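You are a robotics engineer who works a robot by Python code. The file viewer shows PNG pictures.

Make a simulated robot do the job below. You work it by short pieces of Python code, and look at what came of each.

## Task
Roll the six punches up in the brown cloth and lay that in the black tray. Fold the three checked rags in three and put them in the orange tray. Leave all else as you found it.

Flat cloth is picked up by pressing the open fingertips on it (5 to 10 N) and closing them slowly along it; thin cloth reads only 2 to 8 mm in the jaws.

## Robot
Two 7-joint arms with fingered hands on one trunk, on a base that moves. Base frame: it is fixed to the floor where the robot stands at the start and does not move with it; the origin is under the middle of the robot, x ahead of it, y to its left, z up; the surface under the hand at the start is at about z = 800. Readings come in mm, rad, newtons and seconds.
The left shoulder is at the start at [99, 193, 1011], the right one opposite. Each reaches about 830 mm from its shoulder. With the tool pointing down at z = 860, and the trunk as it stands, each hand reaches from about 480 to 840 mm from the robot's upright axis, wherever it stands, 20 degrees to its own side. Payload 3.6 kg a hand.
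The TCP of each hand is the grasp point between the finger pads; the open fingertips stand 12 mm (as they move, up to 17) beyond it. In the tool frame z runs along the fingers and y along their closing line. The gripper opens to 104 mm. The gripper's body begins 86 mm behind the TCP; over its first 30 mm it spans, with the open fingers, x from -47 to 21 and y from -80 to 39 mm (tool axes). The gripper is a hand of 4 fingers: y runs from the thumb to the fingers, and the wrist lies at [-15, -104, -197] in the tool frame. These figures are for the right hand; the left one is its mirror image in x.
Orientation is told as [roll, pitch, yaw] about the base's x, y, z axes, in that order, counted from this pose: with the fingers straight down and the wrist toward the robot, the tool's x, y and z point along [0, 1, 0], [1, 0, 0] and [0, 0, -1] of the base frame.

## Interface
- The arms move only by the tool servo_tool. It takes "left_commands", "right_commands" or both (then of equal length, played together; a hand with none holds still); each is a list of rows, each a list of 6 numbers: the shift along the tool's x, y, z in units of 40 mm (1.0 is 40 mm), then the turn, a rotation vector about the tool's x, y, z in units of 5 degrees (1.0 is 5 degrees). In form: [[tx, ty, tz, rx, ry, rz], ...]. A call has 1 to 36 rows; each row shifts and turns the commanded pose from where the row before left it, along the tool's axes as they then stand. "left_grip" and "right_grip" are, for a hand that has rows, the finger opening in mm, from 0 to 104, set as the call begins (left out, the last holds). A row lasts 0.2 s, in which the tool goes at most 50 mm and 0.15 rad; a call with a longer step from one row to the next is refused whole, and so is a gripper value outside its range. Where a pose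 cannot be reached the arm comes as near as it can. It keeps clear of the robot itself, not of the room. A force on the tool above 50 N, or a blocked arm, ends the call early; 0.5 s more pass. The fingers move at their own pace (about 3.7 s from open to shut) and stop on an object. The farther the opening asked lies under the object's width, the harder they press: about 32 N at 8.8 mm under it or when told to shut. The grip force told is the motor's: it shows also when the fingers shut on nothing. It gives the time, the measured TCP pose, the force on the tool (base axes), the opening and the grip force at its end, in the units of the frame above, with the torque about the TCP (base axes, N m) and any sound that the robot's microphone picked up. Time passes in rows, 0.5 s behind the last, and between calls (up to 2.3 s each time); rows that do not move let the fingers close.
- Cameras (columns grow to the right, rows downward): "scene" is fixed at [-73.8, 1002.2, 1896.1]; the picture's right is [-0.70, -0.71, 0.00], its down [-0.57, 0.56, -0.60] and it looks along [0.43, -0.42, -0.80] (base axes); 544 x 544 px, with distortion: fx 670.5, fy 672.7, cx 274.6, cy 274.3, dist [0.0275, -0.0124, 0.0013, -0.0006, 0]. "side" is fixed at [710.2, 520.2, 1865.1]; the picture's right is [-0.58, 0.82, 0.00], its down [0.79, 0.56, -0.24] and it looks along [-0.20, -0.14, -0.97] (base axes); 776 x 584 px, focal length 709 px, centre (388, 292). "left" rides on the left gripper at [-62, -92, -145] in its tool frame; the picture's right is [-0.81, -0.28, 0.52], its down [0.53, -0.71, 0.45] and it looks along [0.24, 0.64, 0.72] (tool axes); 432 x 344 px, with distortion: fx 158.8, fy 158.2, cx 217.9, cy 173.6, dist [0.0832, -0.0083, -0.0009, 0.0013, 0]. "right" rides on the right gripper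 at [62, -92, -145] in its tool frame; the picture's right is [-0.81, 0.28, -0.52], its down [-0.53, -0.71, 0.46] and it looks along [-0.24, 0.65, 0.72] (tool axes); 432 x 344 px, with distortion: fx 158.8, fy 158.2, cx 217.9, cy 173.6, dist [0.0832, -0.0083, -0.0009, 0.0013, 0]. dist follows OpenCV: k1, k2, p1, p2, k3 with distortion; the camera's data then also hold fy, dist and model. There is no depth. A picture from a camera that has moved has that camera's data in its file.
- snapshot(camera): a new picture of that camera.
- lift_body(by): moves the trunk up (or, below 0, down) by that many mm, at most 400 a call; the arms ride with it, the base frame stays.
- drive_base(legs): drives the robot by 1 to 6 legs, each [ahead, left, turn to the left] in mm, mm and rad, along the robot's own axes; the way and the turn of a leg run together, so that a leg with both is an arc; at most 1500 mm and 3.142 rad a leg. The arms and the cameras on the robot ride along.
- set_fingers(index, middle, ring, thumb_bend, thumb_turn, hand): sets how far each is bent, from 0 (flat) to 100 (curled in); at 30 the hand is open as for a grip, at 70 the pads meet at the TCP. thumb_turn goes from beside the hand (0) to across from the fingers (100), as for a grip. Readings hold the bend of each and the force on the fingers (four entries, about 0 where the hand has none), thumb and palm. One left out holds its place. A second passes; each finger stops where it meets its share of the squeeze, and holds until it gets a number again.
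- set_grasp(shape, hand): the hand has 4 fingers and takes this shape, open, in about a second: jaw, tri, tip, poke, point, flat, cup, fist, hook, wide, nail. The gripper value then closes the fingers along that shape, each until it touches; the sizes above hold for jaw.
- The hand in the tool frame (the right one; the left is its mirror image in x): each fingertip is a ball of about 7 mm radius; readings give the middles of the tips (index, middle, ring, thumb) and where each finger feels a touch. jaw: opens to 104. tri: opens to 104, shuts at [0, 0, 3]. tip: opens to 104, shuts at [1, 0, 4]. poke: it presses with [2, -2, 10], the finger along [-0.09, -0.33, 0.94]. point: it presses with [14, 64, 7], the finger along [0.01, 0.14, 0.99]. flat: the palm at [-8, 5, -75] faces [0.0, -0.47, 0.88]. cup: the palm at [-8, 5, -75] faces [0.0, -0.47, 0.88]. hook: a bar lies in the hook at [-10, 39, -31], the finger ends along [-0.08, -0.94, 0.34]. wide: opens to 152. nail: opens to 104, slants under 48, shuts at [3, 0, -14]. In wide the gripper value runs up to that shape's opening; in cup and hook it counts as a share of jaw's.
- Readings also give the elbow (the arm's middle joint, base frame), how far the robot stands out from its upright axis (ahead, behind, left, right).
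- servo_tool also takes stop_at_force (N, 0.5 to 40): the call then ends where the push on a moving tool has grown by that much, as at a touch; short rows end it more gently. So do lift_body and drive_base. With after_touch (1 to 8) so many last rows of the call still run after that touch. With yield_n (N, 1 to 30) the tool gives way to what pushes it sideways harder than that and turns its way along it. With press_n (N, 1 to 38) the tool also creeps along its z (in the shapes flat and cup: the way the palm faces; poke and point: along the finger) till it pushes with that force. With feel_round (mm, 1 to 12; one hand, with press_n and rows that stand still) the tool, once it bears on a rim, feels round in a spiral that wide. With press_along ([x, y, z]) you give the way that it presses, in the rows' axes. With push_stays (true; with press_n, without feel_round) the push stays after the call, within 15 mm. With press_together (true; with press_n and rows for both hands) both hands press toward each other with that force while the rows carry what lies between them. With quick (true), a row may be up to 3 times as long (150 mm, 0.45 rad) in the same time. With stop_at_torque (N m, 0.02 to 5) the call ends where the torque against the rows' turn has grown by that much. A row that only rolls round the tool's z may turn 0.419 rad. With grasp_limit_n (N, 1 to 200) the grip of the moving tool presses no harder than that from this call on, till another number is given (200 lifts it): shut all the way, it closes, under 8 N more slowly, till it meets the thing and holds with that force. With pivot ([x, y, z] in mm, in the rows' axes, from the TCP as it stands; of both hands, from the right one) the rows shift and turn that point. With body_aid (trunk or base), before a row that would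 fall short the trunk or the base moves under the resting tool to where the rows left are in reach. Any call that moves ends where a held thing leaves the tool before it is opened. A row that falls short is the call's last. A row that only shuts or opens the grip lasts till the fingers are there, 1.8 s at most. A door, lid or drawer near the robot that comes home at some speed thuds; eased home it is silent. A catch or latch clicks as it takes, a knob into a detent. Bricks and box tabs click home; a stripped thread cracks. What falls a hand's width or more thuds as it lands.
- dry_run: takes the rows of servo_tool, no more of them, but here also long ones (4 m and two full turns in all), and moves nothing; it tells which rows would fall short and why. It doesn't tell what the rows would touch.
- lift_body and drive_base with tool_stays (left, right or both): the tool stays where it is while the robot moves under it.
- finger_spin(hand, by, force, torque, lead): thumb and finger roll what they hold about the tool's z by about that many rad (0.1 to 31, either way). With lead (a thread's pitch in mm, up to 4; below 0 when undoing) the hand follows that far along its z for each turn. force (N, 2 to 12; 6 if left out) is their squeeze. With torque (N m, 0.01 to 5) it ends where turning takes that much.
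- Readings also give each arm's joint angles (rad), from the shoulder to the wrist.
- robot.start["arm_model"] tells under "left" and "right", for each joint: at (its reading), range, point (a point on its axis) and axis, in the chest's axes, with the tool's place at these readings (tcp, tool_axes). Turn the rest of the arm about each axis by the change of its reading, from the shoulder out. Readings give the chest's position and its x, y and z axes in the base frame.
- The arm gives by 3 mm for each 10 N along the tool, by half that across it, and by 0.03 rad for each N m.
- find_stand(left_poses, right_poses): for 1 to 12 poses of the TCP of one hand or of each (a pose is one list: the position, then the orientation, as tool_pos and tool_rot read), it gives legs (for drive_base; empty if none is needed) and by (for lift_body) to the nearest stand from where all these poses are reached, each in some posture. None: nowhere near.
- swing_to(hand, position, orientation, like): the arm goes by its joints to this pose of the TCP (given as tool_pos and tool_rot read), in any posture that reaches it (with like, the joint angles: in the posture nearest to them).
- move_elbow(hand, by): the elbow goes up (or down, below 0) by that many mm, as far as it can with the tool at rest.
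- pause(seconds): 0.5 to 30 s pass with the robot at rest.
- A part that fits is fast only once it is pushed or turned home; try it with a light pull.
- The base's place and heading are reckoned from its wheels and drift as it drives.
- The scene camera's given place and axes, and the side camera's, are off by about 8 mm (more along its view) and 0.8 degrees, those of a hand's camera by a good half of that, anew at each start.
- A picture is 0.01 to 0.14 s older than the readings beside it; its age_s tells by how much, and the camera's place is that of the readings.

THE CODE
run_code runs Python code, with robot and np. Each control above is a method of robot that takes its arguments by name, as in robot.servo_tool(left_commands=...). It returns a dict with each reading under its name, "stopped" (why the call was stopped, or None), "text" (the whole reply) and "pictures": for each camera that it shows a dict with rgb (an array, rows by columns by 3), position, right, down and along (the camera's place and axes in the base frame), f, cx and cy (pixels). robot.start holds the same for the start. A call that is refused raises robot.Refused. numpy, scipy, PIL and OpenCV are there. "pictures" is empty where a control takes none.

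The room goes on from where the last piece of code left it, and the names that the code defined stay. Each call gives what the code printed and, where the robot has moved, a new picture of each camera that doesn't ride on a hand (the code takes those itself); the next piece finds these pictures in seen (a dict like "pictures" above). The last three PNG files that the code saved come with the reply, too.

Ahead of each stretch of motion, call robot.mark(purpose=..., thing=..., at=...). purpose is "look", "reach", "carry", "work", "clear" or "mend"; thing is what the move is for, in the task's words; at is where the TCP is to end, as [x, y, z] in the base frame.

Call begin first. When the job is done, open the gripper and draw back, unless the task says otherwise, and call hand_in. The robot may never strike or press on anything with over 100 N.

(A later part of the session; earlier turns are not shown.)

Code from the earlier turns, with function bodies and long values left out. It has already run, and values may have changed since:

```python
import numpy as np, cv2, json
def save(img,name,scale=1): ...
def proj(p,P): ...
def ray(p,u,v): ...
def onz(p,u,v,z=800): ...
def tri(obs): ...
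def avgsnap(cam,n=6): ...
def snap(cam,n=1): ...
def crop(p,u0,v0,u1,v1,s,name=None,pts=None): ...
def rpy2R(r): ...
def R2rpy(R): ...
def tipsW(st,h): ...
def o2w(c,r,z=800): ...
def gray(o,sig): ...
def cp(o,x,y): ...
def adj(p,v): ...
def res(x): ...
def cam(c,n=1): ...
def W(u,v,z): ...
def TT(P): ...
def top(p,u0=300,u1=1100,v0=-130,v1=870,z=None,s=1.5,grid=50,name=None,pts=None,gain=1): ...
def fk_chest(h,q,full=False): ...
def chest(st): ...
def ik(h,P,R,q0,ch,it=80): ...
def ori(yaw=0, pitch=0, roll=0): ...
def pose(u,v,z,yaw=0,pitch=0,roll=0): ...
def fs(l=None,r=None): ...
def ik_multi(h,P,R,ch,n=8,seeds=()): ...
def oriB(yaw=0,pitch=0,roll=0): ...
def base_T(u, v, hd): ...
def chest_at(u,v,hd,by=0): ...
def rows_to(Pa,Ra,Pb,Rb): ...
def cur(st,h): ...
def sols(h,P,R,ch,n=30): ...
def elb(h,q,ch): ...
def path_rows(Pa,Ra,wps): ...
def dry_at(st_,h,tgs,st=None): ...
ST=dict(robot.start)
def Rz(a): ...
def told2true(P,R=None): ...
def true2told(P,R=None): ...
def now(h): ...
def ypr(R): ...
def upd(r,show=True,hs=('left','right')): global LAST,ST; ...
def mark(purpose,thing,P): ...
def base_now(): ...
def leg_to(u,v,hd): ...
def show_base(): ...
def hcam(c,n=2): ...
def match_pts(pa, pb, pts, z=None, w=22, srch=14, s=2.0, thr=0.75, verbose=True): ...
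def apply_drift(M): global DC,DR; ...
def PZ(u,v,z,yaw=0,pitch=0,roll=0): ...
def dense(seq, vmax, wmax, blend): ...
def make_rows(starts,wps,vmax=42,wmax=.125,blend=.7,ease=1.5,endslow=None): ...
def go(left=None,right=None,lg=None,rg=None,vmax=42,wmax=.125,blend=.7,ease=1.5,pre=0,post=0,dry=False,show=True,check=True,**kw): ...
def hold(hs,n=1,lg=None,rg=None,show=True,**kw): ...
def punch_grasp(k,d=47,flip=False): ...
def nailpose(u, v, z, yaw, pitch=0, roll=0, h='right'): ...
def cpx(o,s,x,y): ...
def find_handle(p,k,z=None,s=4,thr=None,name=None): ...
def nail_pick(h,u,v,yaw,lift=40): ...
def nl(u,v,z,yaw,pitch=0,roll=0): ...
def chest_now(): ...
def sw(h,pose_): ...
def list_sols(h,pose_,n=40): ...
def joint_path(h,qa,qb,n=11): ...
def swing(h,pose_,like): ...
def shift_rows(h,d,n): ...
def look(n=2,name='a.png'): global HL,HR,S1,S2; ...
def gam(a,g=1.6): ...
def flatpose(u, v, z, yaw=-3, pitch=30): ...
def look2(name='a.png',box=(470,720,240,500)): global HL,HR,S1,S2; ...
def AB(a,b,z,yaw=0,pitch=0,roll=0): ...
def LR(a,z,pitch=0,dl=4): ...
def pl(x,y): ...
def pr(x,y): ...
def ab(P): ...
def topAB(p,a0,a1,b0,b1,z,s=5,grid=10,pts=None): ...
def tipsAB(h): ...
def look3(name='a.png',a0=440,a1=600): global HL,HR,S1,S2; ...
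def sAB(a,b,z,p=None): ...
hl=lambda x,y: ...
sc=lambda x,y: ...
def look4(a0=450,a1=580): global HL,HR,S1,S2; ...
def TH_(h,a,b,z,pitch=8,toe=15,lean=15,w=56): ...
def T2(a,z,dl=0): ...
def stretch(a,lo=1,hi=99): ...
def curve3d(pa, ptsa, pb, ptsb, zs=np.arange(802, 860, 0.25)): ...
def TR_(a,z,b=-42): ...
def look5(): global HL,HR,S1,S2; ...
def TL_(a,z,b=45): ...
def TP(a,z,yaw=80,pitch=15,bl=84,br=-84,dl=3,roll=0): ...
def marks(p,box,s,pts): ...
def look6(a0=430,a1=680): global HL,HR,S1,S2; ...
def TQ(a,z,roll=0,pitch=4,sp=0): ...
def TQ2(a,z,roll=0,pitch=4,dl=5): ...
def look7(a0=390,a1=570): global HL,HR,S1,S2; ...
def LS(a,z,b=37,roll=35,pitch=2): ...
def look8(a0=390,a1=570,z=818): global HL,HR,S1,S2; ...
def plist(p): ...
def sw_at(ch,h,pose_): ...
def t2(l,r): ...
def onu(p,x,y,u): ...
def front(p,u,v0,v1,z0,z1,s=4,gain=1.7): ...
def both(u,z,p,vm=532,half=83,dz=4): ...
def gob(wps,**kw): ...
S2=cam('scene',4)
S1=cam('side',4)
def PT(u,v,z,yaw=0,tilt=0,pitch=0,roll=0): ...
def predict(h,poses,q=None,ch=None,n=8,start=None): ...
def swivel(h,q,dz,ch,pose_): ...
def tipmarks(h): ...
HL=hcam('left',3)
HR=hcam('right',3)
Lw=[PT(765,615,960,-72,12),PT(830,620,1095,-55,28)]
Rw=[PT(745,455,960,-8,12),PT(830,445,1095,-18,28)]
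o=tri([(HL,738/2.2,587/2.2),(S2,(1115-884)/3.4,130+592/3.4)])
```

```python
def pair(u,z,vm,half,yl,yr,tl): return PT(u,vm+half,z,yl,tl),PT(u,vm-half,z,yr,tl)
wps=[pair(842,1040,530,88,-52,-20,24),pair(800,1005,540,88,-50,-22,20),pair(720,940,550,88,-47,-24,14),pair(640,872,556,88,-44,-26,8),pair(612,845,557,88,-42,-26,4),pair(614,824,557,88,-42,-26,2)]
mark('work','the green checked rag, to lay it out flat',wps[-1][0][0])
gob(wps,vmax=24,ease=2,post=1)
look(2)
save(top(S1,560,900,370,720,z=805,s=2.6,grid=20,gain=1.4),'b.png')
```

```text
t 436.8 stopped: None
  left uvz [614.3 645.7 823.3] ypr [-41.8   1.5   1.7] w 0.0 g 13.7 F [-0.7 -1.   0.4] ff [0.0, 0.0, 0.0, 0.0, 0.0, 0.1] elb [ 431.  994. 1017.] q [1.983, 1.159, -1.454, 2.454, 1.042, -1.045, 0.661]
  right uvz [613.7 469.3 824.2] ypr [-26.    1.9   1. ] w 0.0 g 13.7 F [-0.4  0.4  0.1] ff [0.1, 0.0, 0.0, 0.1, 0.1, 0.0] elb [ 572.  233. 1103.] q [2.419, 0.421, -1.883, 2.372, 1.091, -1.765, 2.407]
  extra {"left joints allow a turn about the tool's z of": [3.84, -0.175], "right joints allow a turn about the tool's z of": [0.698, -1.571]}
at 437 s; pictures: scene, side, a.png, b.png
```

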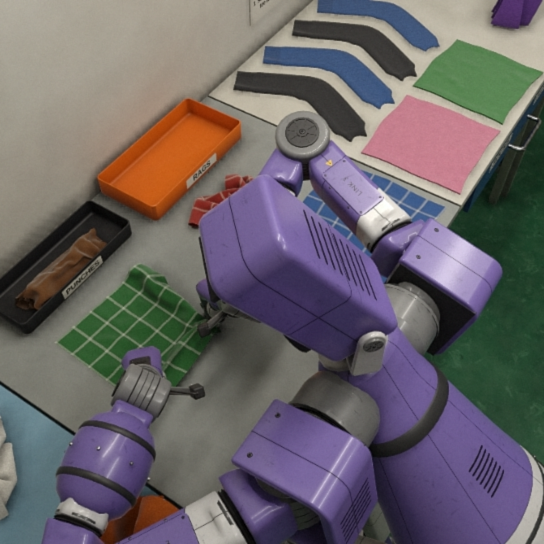

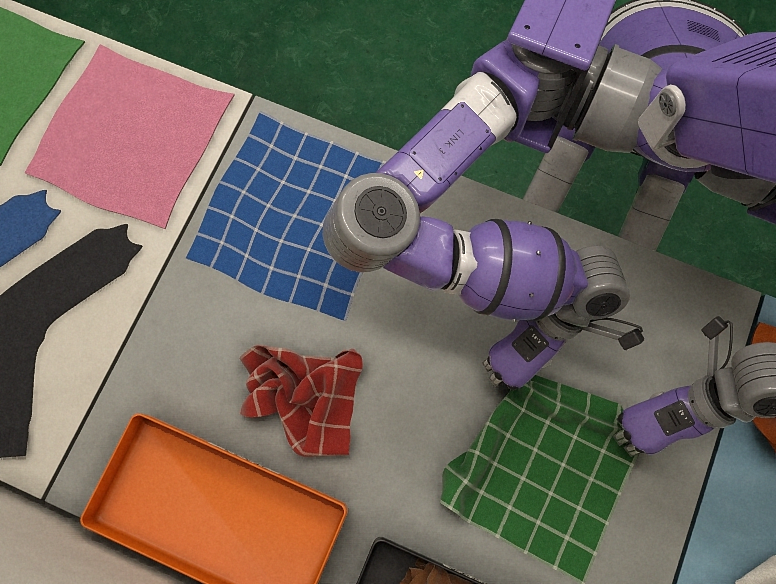

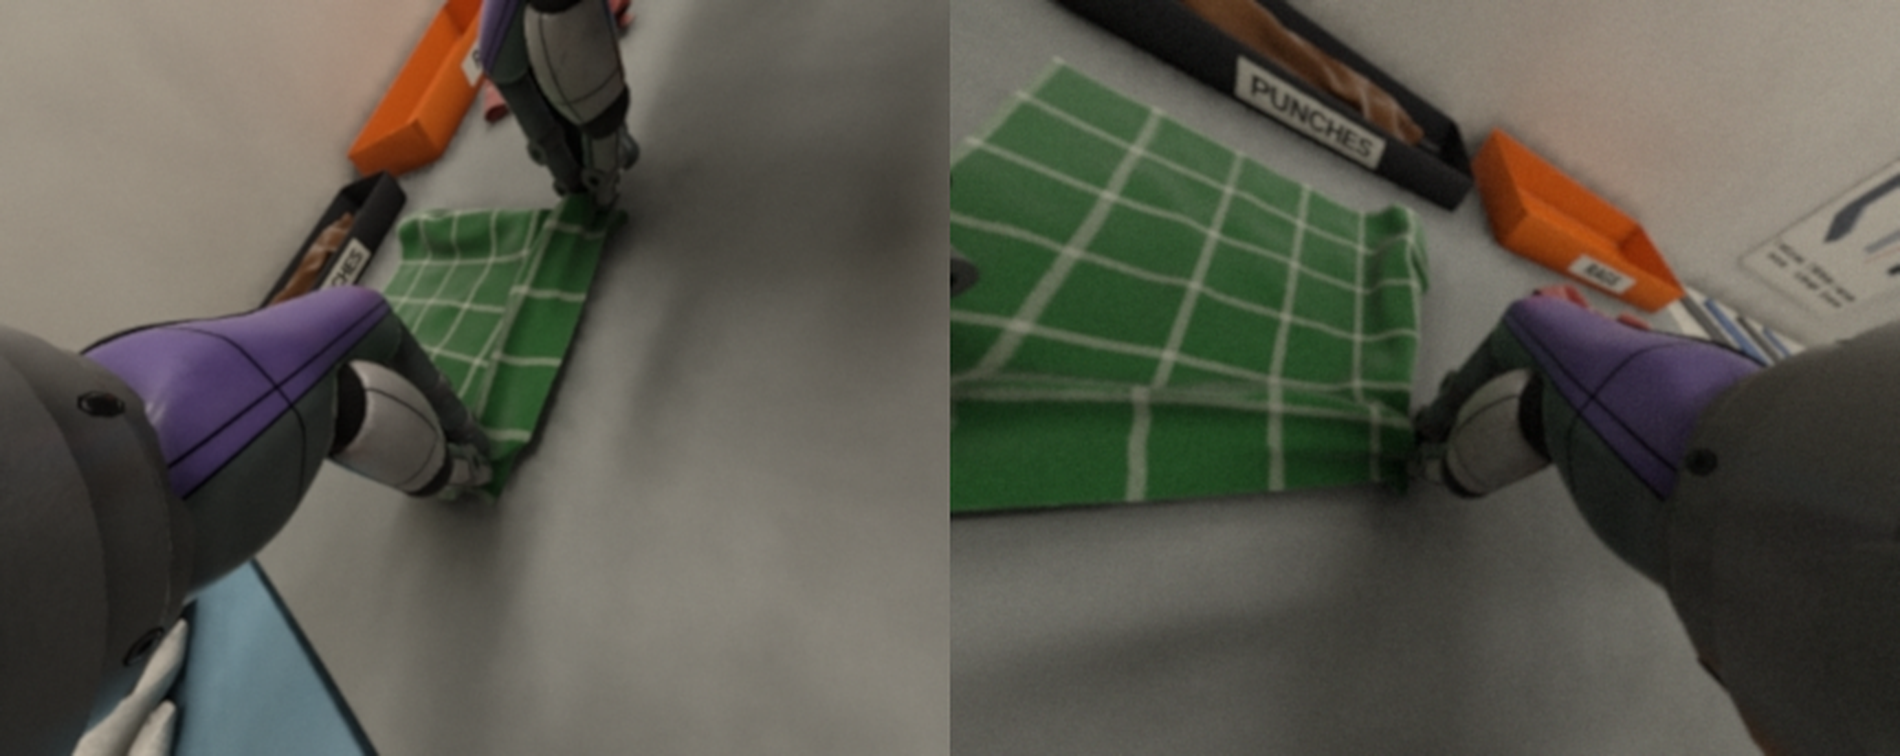

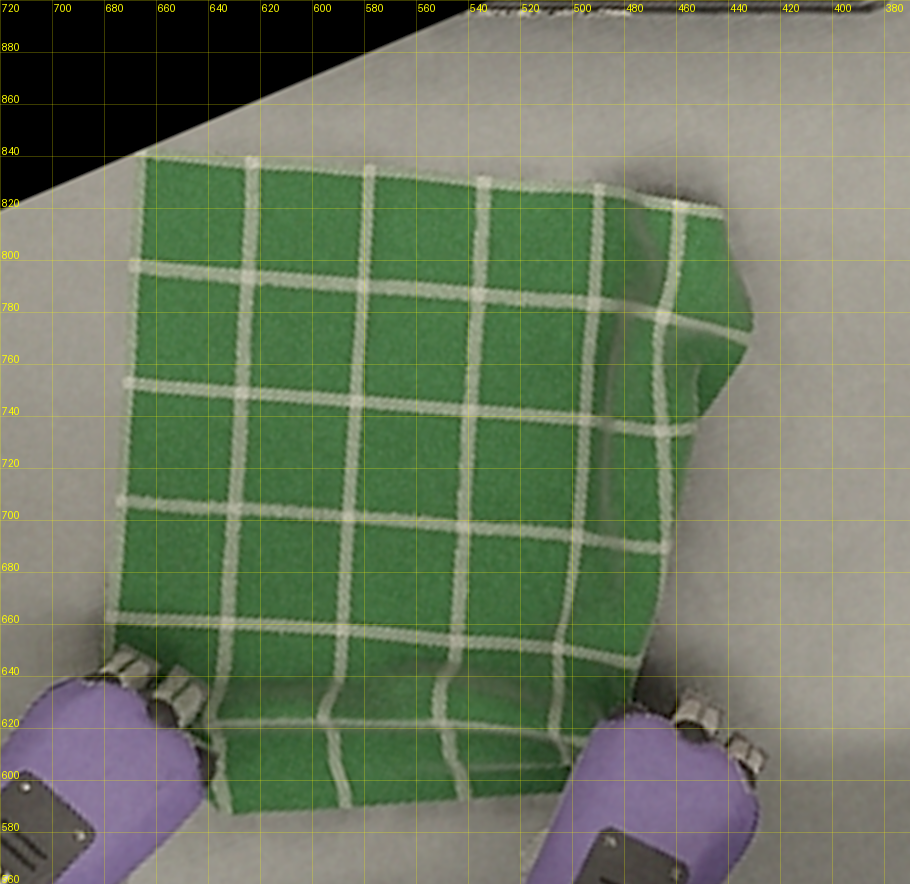

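```python
mark('mend','the turned-under right edge of the green rag',W(590,440,875))
go(right=[PZ(610,467,818,-40,1.5)],vmax=12,show=False)
hold(['right'],2,rg=30,show=False)
go(right=[PZ(610,462,850,-35,2),PZ(615,415,885,15,3)],vmax=25)
look(3)
save(np.hstack([top(S1,540,720,390,570,z=805,s=4.5,grid=20,gain=1.4),top(HR,540,720,390,570,z=805,s=4.5,grid=20,gain=1.4)]),'b.png')
```

```text
{'right hand would fall short': 'row 7, 8, 9 (row 7: joint 4 at its end (1 is at the shoulder); short by 7.0 mm and 0.105 rad; the last pose is in reach with the trunk moved by -100.0 mm; with body_aid the robot looks for a place from which the rows are in reach)'}
Traceback (most recent call last):
  File "code152", line 4, in <module>
    go(right=[PZ(610,462,850,-35,2),PZ(615,415,885,15,3)],vmax=25)
    ~~^^^^^^^^^^^^^^^^^^^^^^^^^^^^^^^^^^^^^^^^^^^^^^^^^^^^^^^^^^^^
  File "code14", line 47, in go
    if bad: print(bad);raise RuntimeError('falls short')
                       ^^^^^^^^^^^^^^^^^^^^^^^^^^^^^^^^^
RuntimeError: falls short
at 439 s; pictures: scene, side
```

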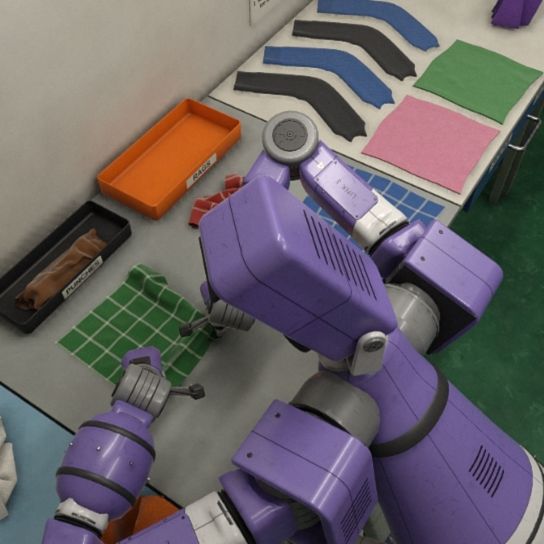

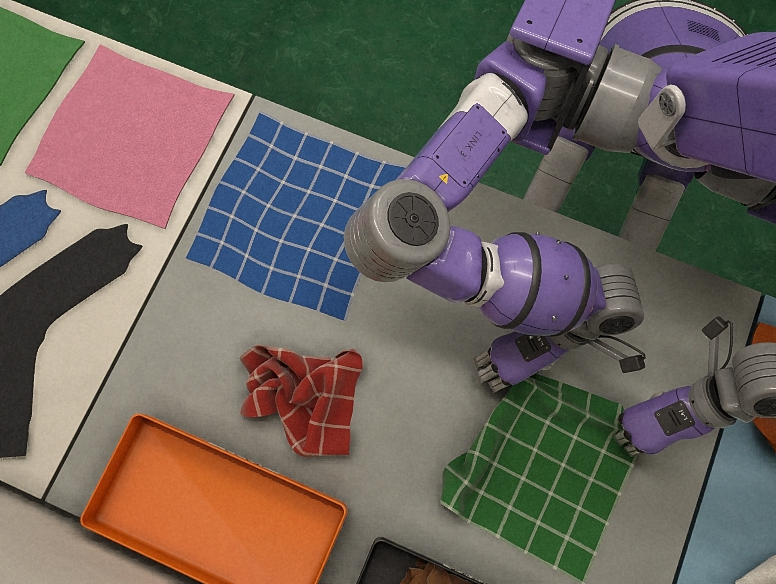

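```python
go(right=[PZ(612,465,846,-36,2),PZ(650,425,872,5,3)],vmax=25)
look(3)
save(np.hstack([top(S1,540,720,390,570,z=805,s=4.5,grid=20,gain=1.4),top(HR,540,720,390,570,z=805,s=4.5,grid=20,gain=1.4)]),'b.png')
```

```text
t 441.3 stopped: None
  right uvz [649.8 424.1 871.9] ypr [5.2 3.2 0. ] w 32.1 g 0.0 F [-0.5 -0.2 -0.2] ff [0.0, 0.1, 0.0, 0.1, 0.1, 0.1] elb [ 495.  120. 1129.] q [2.616, 0.841, -1.95, 2.436, 0.988, -1.295, 1.628]
  extra {"right joints allow a turn about the tool's z of": [1.571, -4.189]}
at 441 s; pictures: scene, side, a.png, b.png
```

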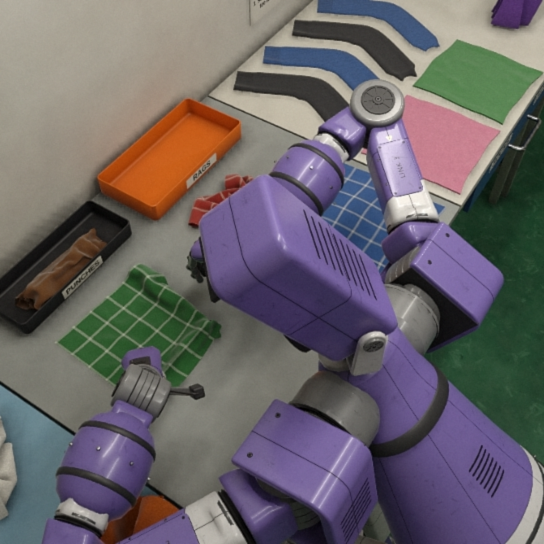

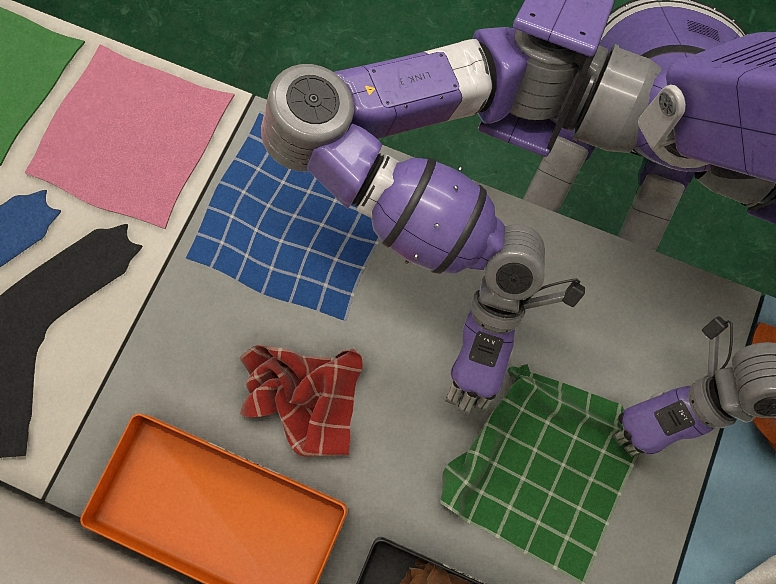

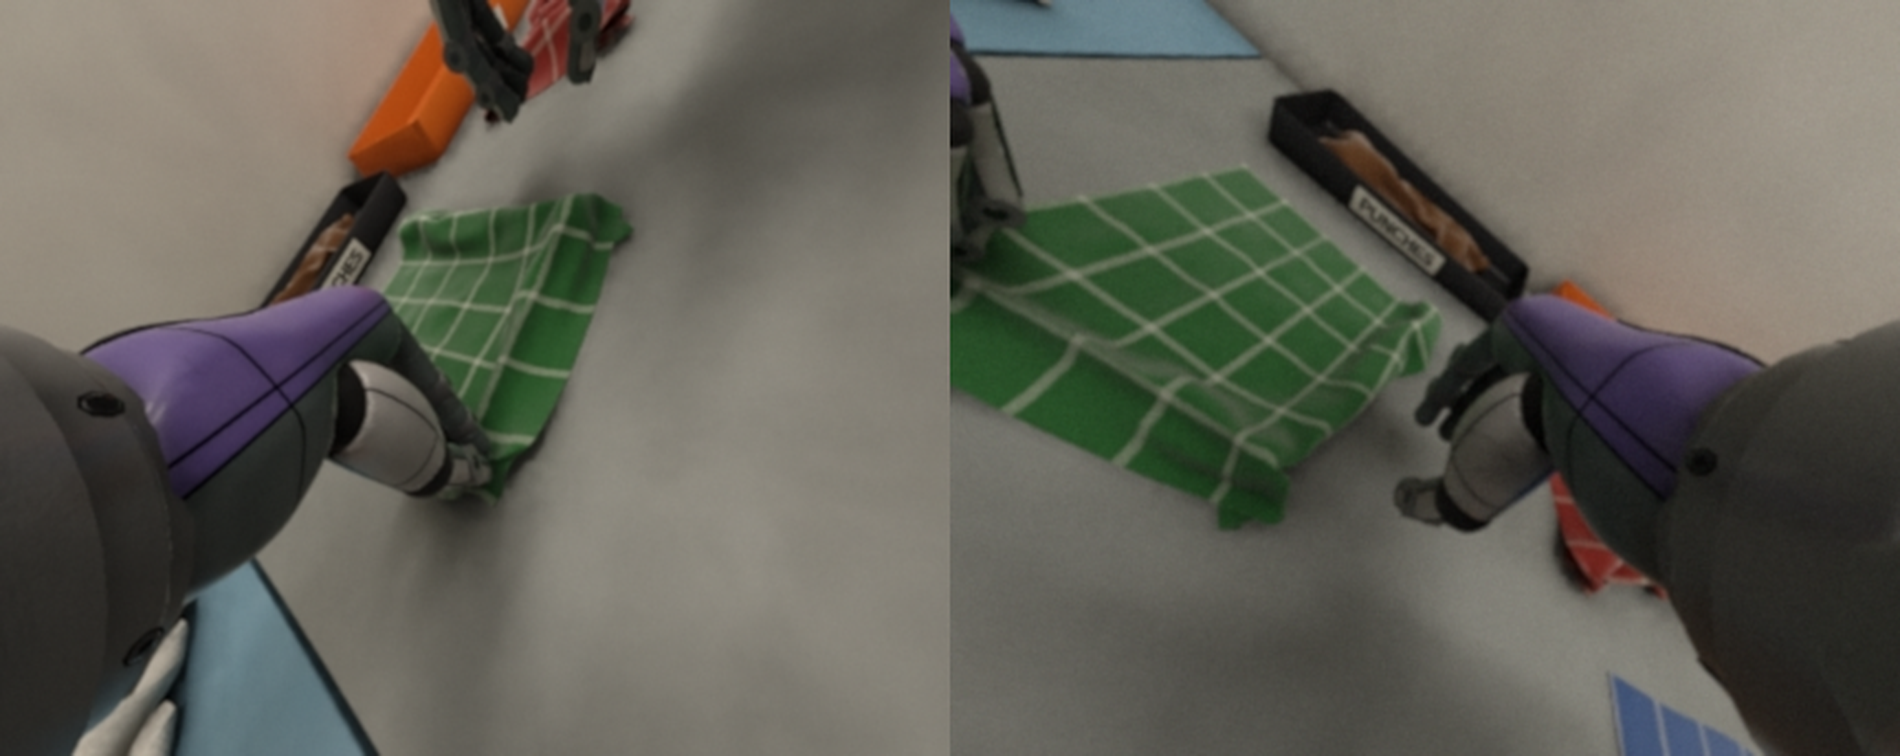

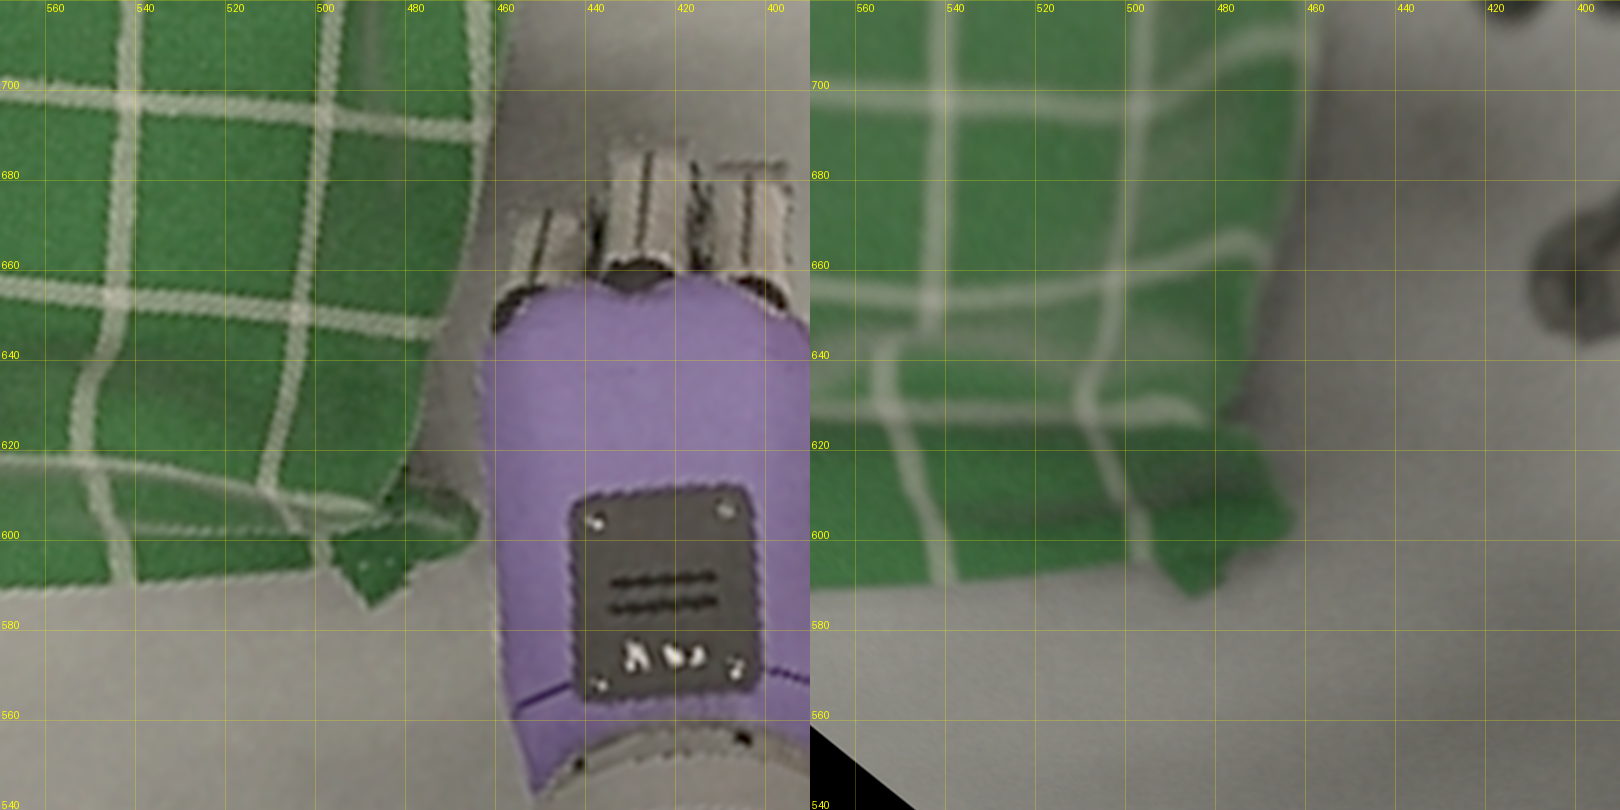

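```python
save(np.hstack([top(S1,780,880,600,700,z=802,s=6,grid=10,gain=1.3),top(S2,780,880,600,700,z=802,s=6,grid=10,gain=1.3),top(HR,780,880,600,700,z=802,s=6,grid=10,gain=1.3)]),'a.png')
qr=predict('right',[PZ(800,600,880,35,2),PZ(818,641,814,41,1.5),PT(818,640,900,41,5),PT(812,520,1050,35,20),PT(808,400,1075,30,25),PT(808,420,1020,30,20),PT(818,608,822,41,1.5)])
ql=predict('left',[PT(614,652,900,-55,5),PT(612,530,1050,-55,20),PT(610,405,1075,-55,25),PT(610,425,1020,-55,20),PT(618,612,822,-42,1.5)])
```

```text
right [800. 600. 880.] err 0.0 0.0 elb [ 581.  273. 1117.] sw 476 [ 2.46  0.29 -1.85  1.52  1.38 -0.84  0.77]
  right [818. 641. 814.] err 0.2 0.001 elb [ 594.  319. 1071.] sw 516 [ 2.3   0.14 -1.87  1.29  1.39 -0.73  0.59]
  right [818. 640. 900.] err 0.1 0.0 elb [ 586.  312. 1119.] sw 506 [ 2.45  0.16 -1.81  1.35  1.44 -0.84  0.59]
  right [ 812.  520. 1050.] err 0.0 0.0 elb [ 526.  199. 1188.] sw 439 [ 2.74  0.54 -1.77  1.71  1.33 -0.91  0.69]
  right [ 808.  400. 1075.] err 0.3 0.0 elb [ 469.  115. 1167.] sw 407 [ 2.8   0.87 -1.79  1.86  1.31 -0.89  0.59]
  right [ 808.  420. 1020.] err 0.1 0.0 elb [ 487.  126. 1157.] sw 404 [ 2.72  0.82 -1.83  1.87  1.27 -0.87  0.67]
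  right [818. 608. 822.] err 0.0 0.0 elb [ 590.  291. 1080.] sw 502 [ 2.33  0.23 -1.88  1.37  1.4  -0.74  0.57]
  left [614. 652. 900.] err 0.0 0.0 elb [ 420. 1001. 1047.] sw 273 [ 2.16  1.21 -1.34  2.4   1.47 -1.06  0.27]
  left [ 612.  530. 1050.] err 0.0 0.0 elb [ 520.  902. 1139.] sw 295 [ 2.53  0.71 -1.21  2.32  1.41 -1.33  0.68]
  left [ 610.  405. 1075.] err 0.0 0.0 elb [ 556.  776. 1187.] sw 354 [ 2.65  0.27 -1.29  2.09  1.24 -1.39  0.86]
  left [ 610.  425. 1020.] err 0.1 0.0 elb [ 565.  798. 1153.] sw 328 [ 2.54  0.34 -1.34  2.19  1.2  -1.35  0.91]
  left [618. 612. 822.] err 0.0 0.0 elb [ 468.  972. 1027.] sw 266 [ 2.1   1.03 -1.58  2.43  1.   -1.05  0.79]
at 441 s; pictures: a.png
```

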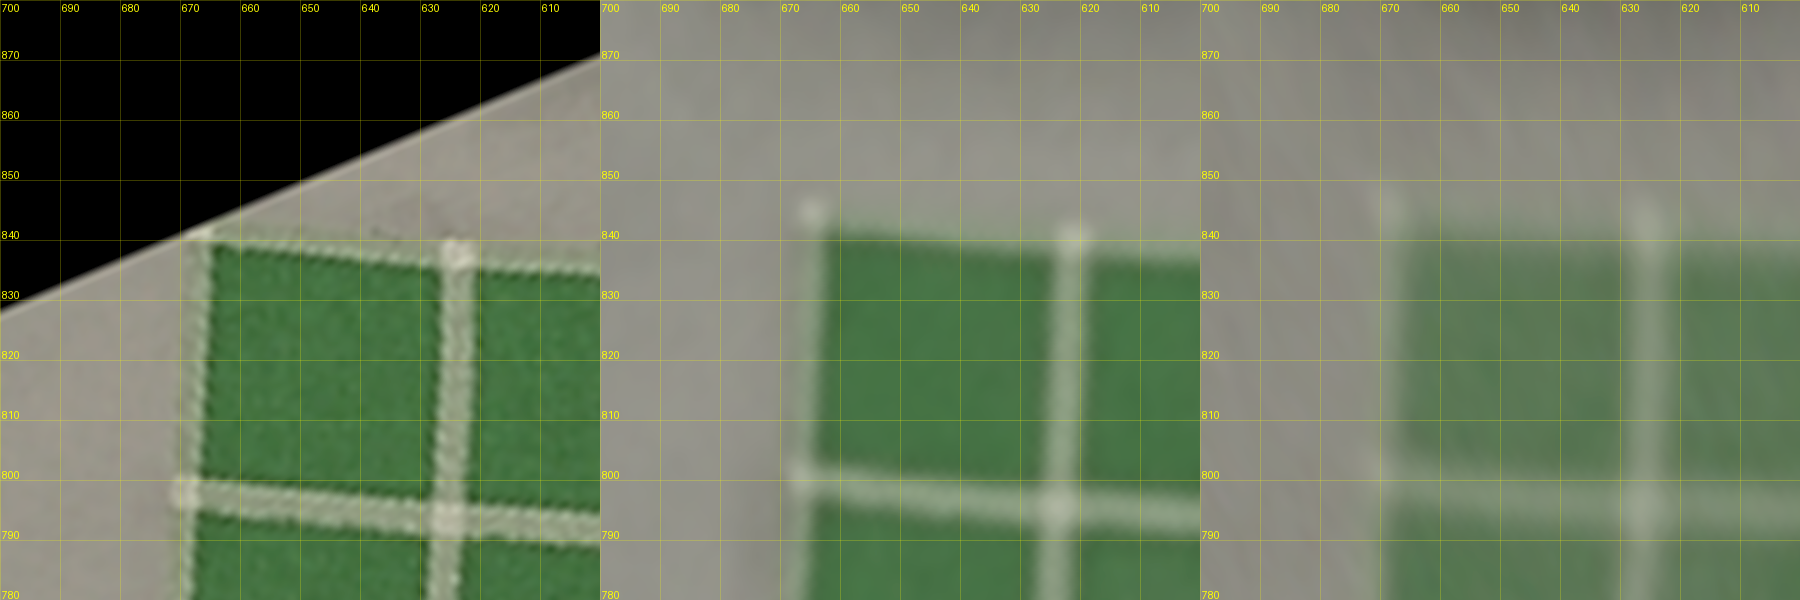

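```python
mark('mend','the far left corner of the green rag',W(821.5,644.5,814))
go(right=[PZ(790,590,872,35,2),PZ(821.5,644.5,845,41,1.5),PZ(821.5,644.5,817,41,1.5)],rg=27,show=False)
def pinch(hs,shift=None,n=7):
    hold(hs,5,press_n=6,show=False)
    a={}
    for h in hs:
        sh=(shift or {}).get(h,0)
        a[h+'_commands']=[[0,sh/40/5,0,0,0,0]]*5+[[0.]*6]*(n-5);a[h+'_grip']=0
    return upd(robot.servo_tool(**a,press_n=5,grasp_limit_n=14),hs=hs)
pinch(['right'],{'right':-11})
P=TT(now('right')[0])
go(left=[PT(614,655,850,-45,2),PT(614,645,905,-50,5)],right=[PT(P[0],P[1]+8,848,41,2),PT(P[0]+1,P[1]+2,905,41,5)],vmax=18,post=1)
look(2)
save(top(S1,560,900,370,720,z=805,s=2.6,grid=20,gain=1.4),'b.png')
```

```text
t 446.6 stopped: None
  right uvz [813.1 638.1 814.2] ypr [40.8  1.6  0.3] w 0.0 g 12.5 F [-2.  -1.4  6.5] ff [0.1, 0.1, 0.0, 0.1, 0.0, 0.0] elb [ 594.  313. 1070.] q [2.307, 0.161, -1.861, 1.323, 1.375, -0.742, 0.616]
  extra {'left_mean force': [-0.71, -0.67, 0.15], 'right_mean force': [-1.44, -1.05, 6.47], "right joints allow a turn about the tool's z of": [1.396, -1.047]}
t 449.1 stopped: None
  left uvz [614.4 645.1 904.9] ypr [-50.3   3.1   3.6] w 0.0 g 14.2 F [-0.7 -0.6  0. ] ff [0.0, 0.0, 0.0, 0.0, 0.0, 0.0] elb [ 429.  997. 1048.] q [2.154, 1.173, -1.318, 2.424, 1.398, -1.1, 0.419]
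  right uvz [815.1 639.8 902.2] ypr [41.3  3.5 -3.5] w 0.0 g 2.6 F [-0.5 -0.4 -0.1] ff [0.0, 0.0, 0.0, 0.0, 0.0, 0.0] elb [ 586.  311. 1119.] q [2.445, 0.168, -1.794, 1.36, 1.429, -0.853, 0.59]
  extra {"left joints allow a turn about the tool's z of": [1.745, -0.175], "right joints allow a turn about the tool's z of": [1.571, -1.047]}
at 449 s; pictures: scene, side, a.png, b.png
```

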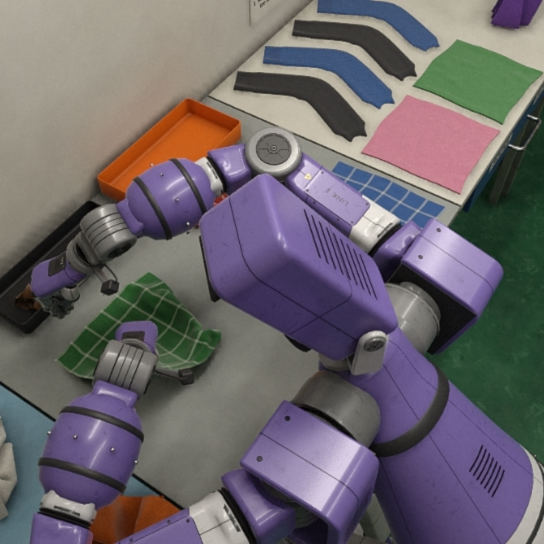

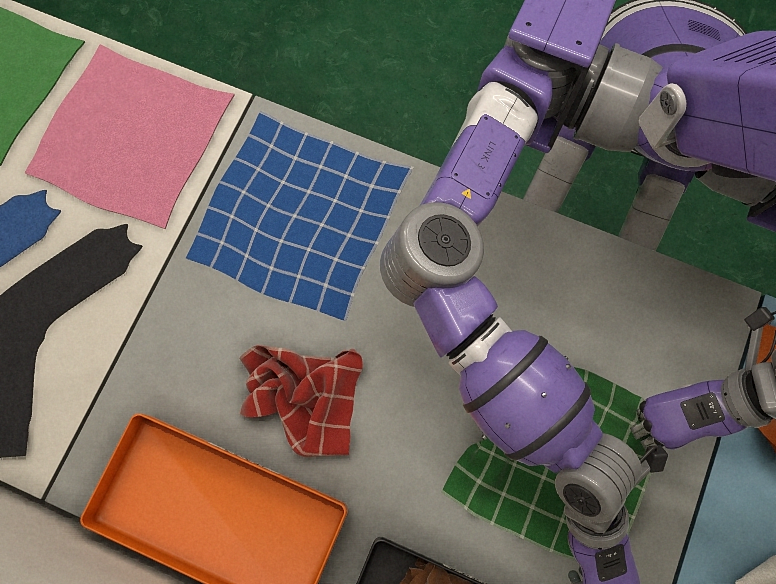

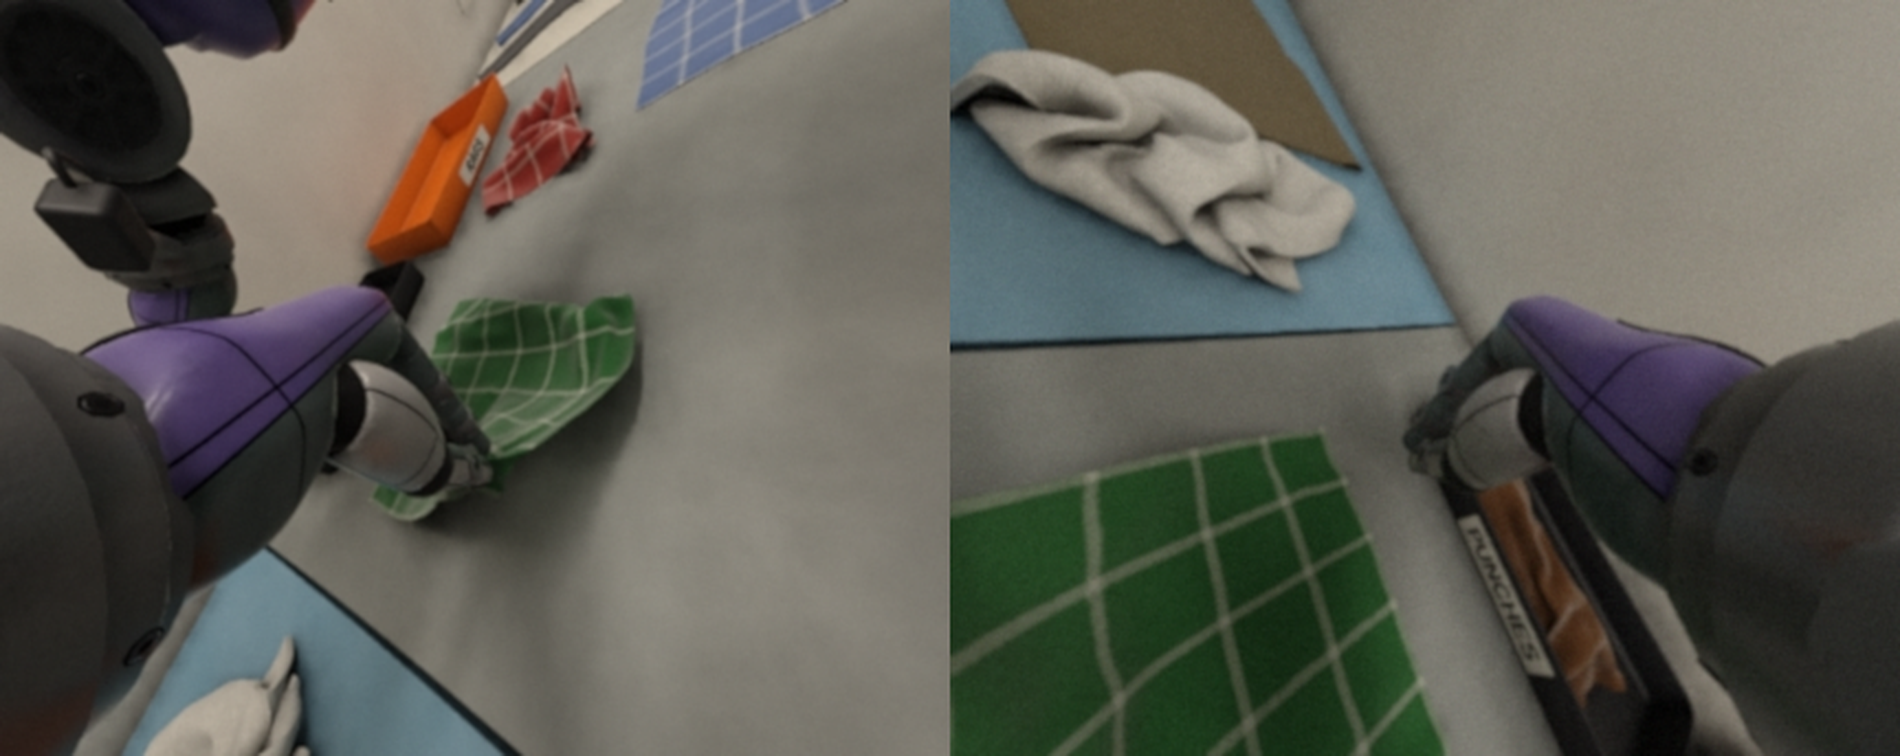

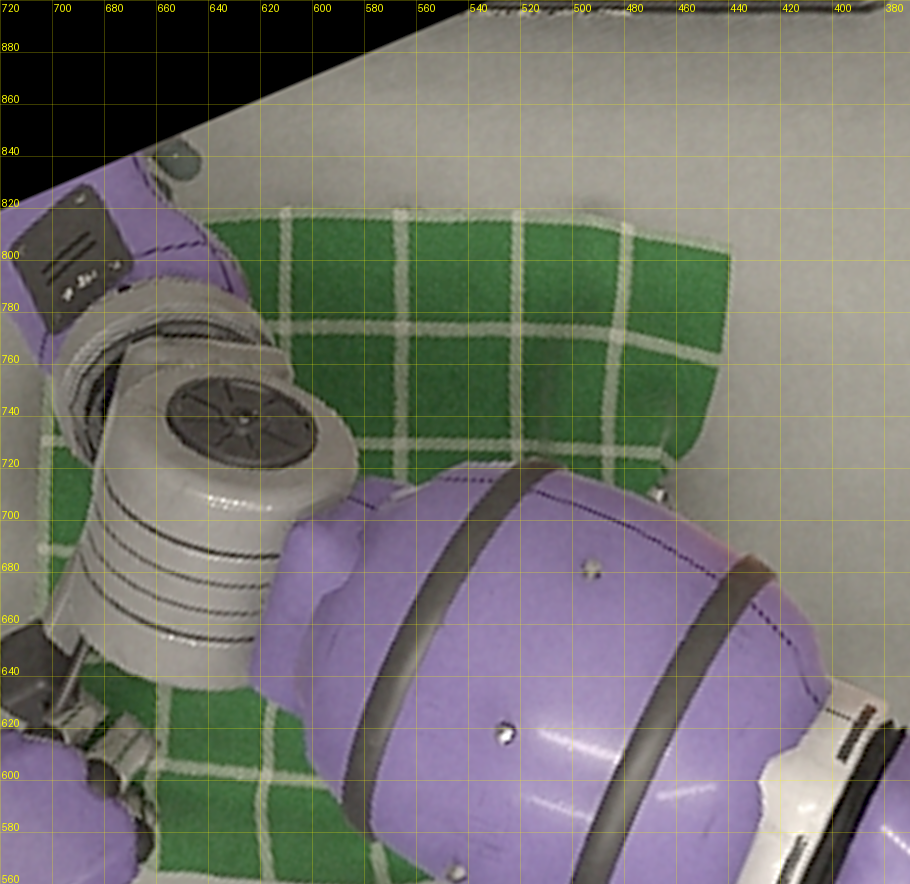

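```python
look(4)
save(np.hstack([top(S2,540,880,400,740,z=803,s=2.7,grid=20,gain=1.3),top(HR,540,880,400,740,z=803,s=2.7,grid=20,gain=1.3)]),'b.png')
save(np.hstack([gam(crop(HL,160,110,320,260,5),1.4),cv2.resize(gam(crop(S2,40,255,240,405,5),1.3),(1000,750))]),'a.png')
```

```text
at 449 s; pictures: b.png, a.png
```

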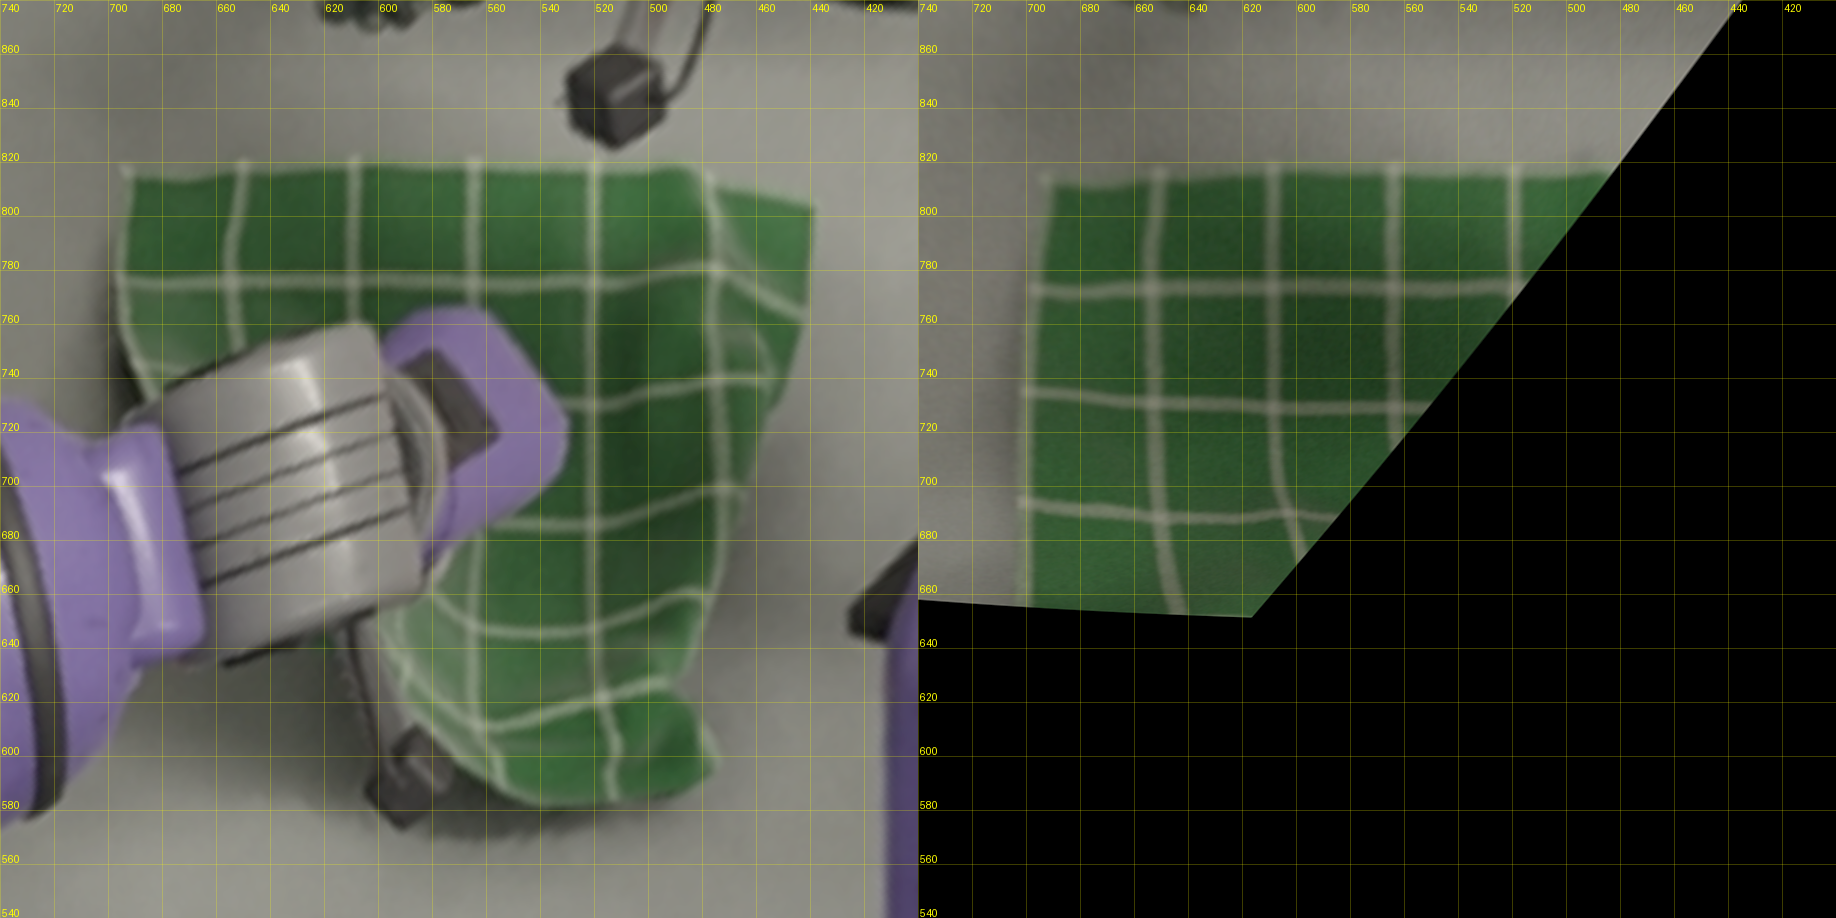

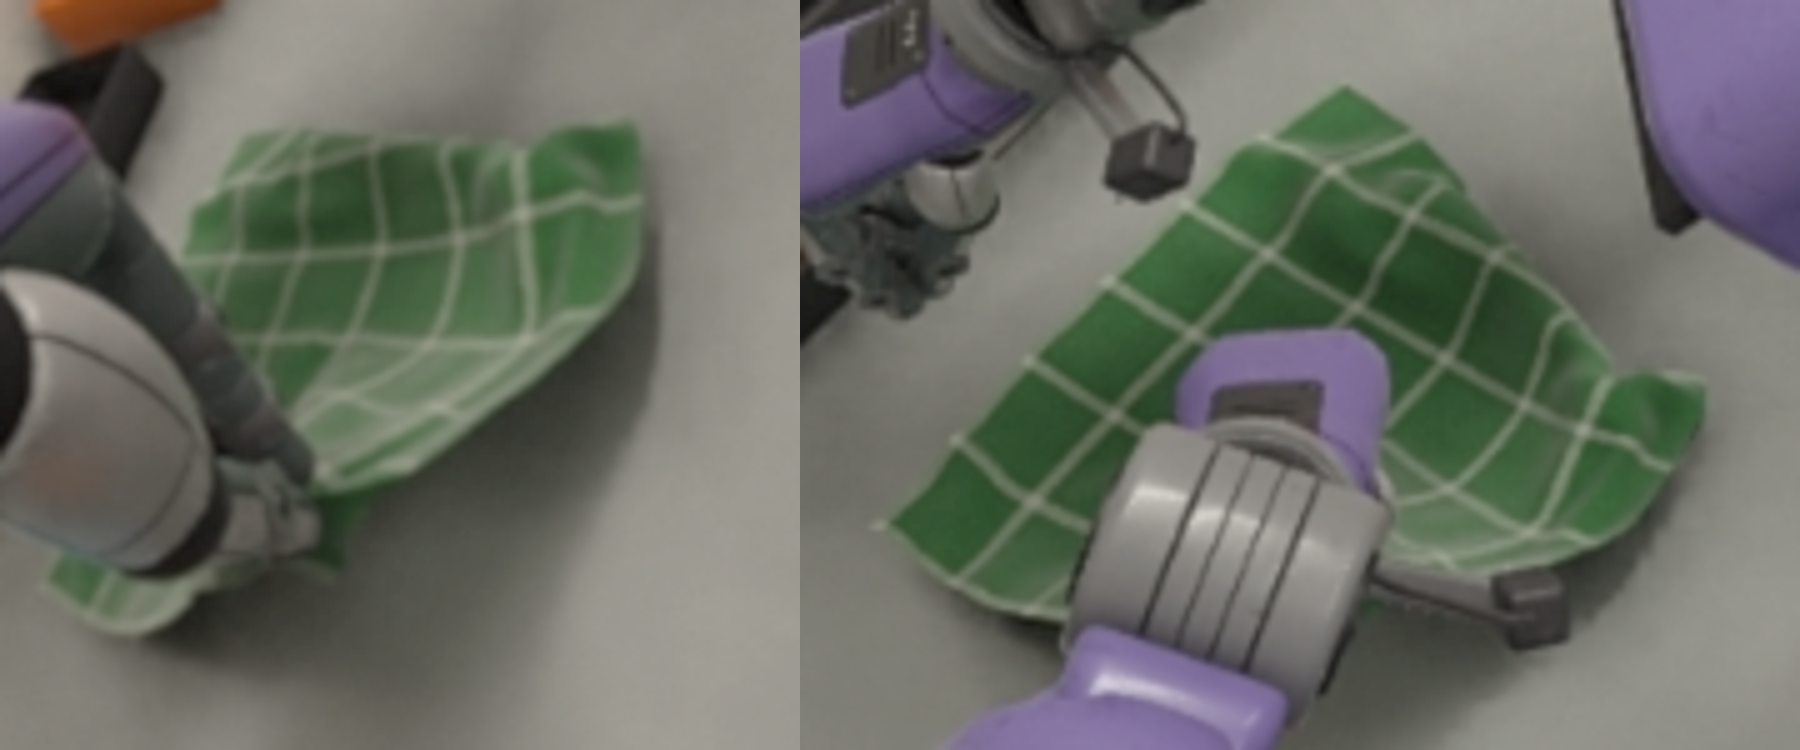

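```python
mark('mend','the far left corner of the green rag',W(787,669.5,814))
go(left=[PT(618,652,897,-50,5),PT(620,660,885,-50,4)],right=[PZ(790,667,862,45,2),PZ(787,669.5,818,45,2)],rg=27,vmax=16,show=False,post=1)
print(ST['right_gripper_width'])
HR=hcam('right',2);save(top(HR,720,840,610,730,z=802,s=5,grid=10,gain=1.4,pts=tipmarks('right')),'c.png')
pinch(['right'],{'right':-5},n=8)
P=TT(now('right')[0])
go(right=[PT(P[0],P[1],850,45,2)],vmax=12,post=1)
look(2)
```

```text
28.1
t 456.1 stopped: None
  right uvz [783.9 667.1 812.8] ypr [44.8  2.   0.1] w 0.0 g 14.0 F [1.8 0.7 4.8] ff [0.0, 0.1, 0.0, 0.1, 0.0, 0.1] elb [ 594.  323. 1072.] q [2.311, 0.126, -1.862, 1.391, 1.323, -0.735, 0.674]
  extra {'left_mean force': [-1.66, -0.9, 0.01], 'left_touch': [None, [13.8, 39.5, -81.2], None, None], 'right_mean force': [1.5, 1.01, 4.76], "right joints allow a turn about the tool's z of": [0.524, -1.047]}
t 457.8 stopped: None
  right uvz [782.6 666.2 847.2] ypr [45.2  1.6 -1.4] w 0.0 g 2.9 F [-0.5 -0.3 -0.1] ff [0.1, 0.0, 0.0, 0.1, 0.0, 0.0] elb [ 592.  323. 1091.] q [2.367, 0.131, -1.82, 1.407, 1.372, -0.805, 0.637]
  extra {"right joints allow a turn about the tool's z of": [1.396, -1.047]}
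at 460 s; pictures: scene, side, c.png, a.png
```

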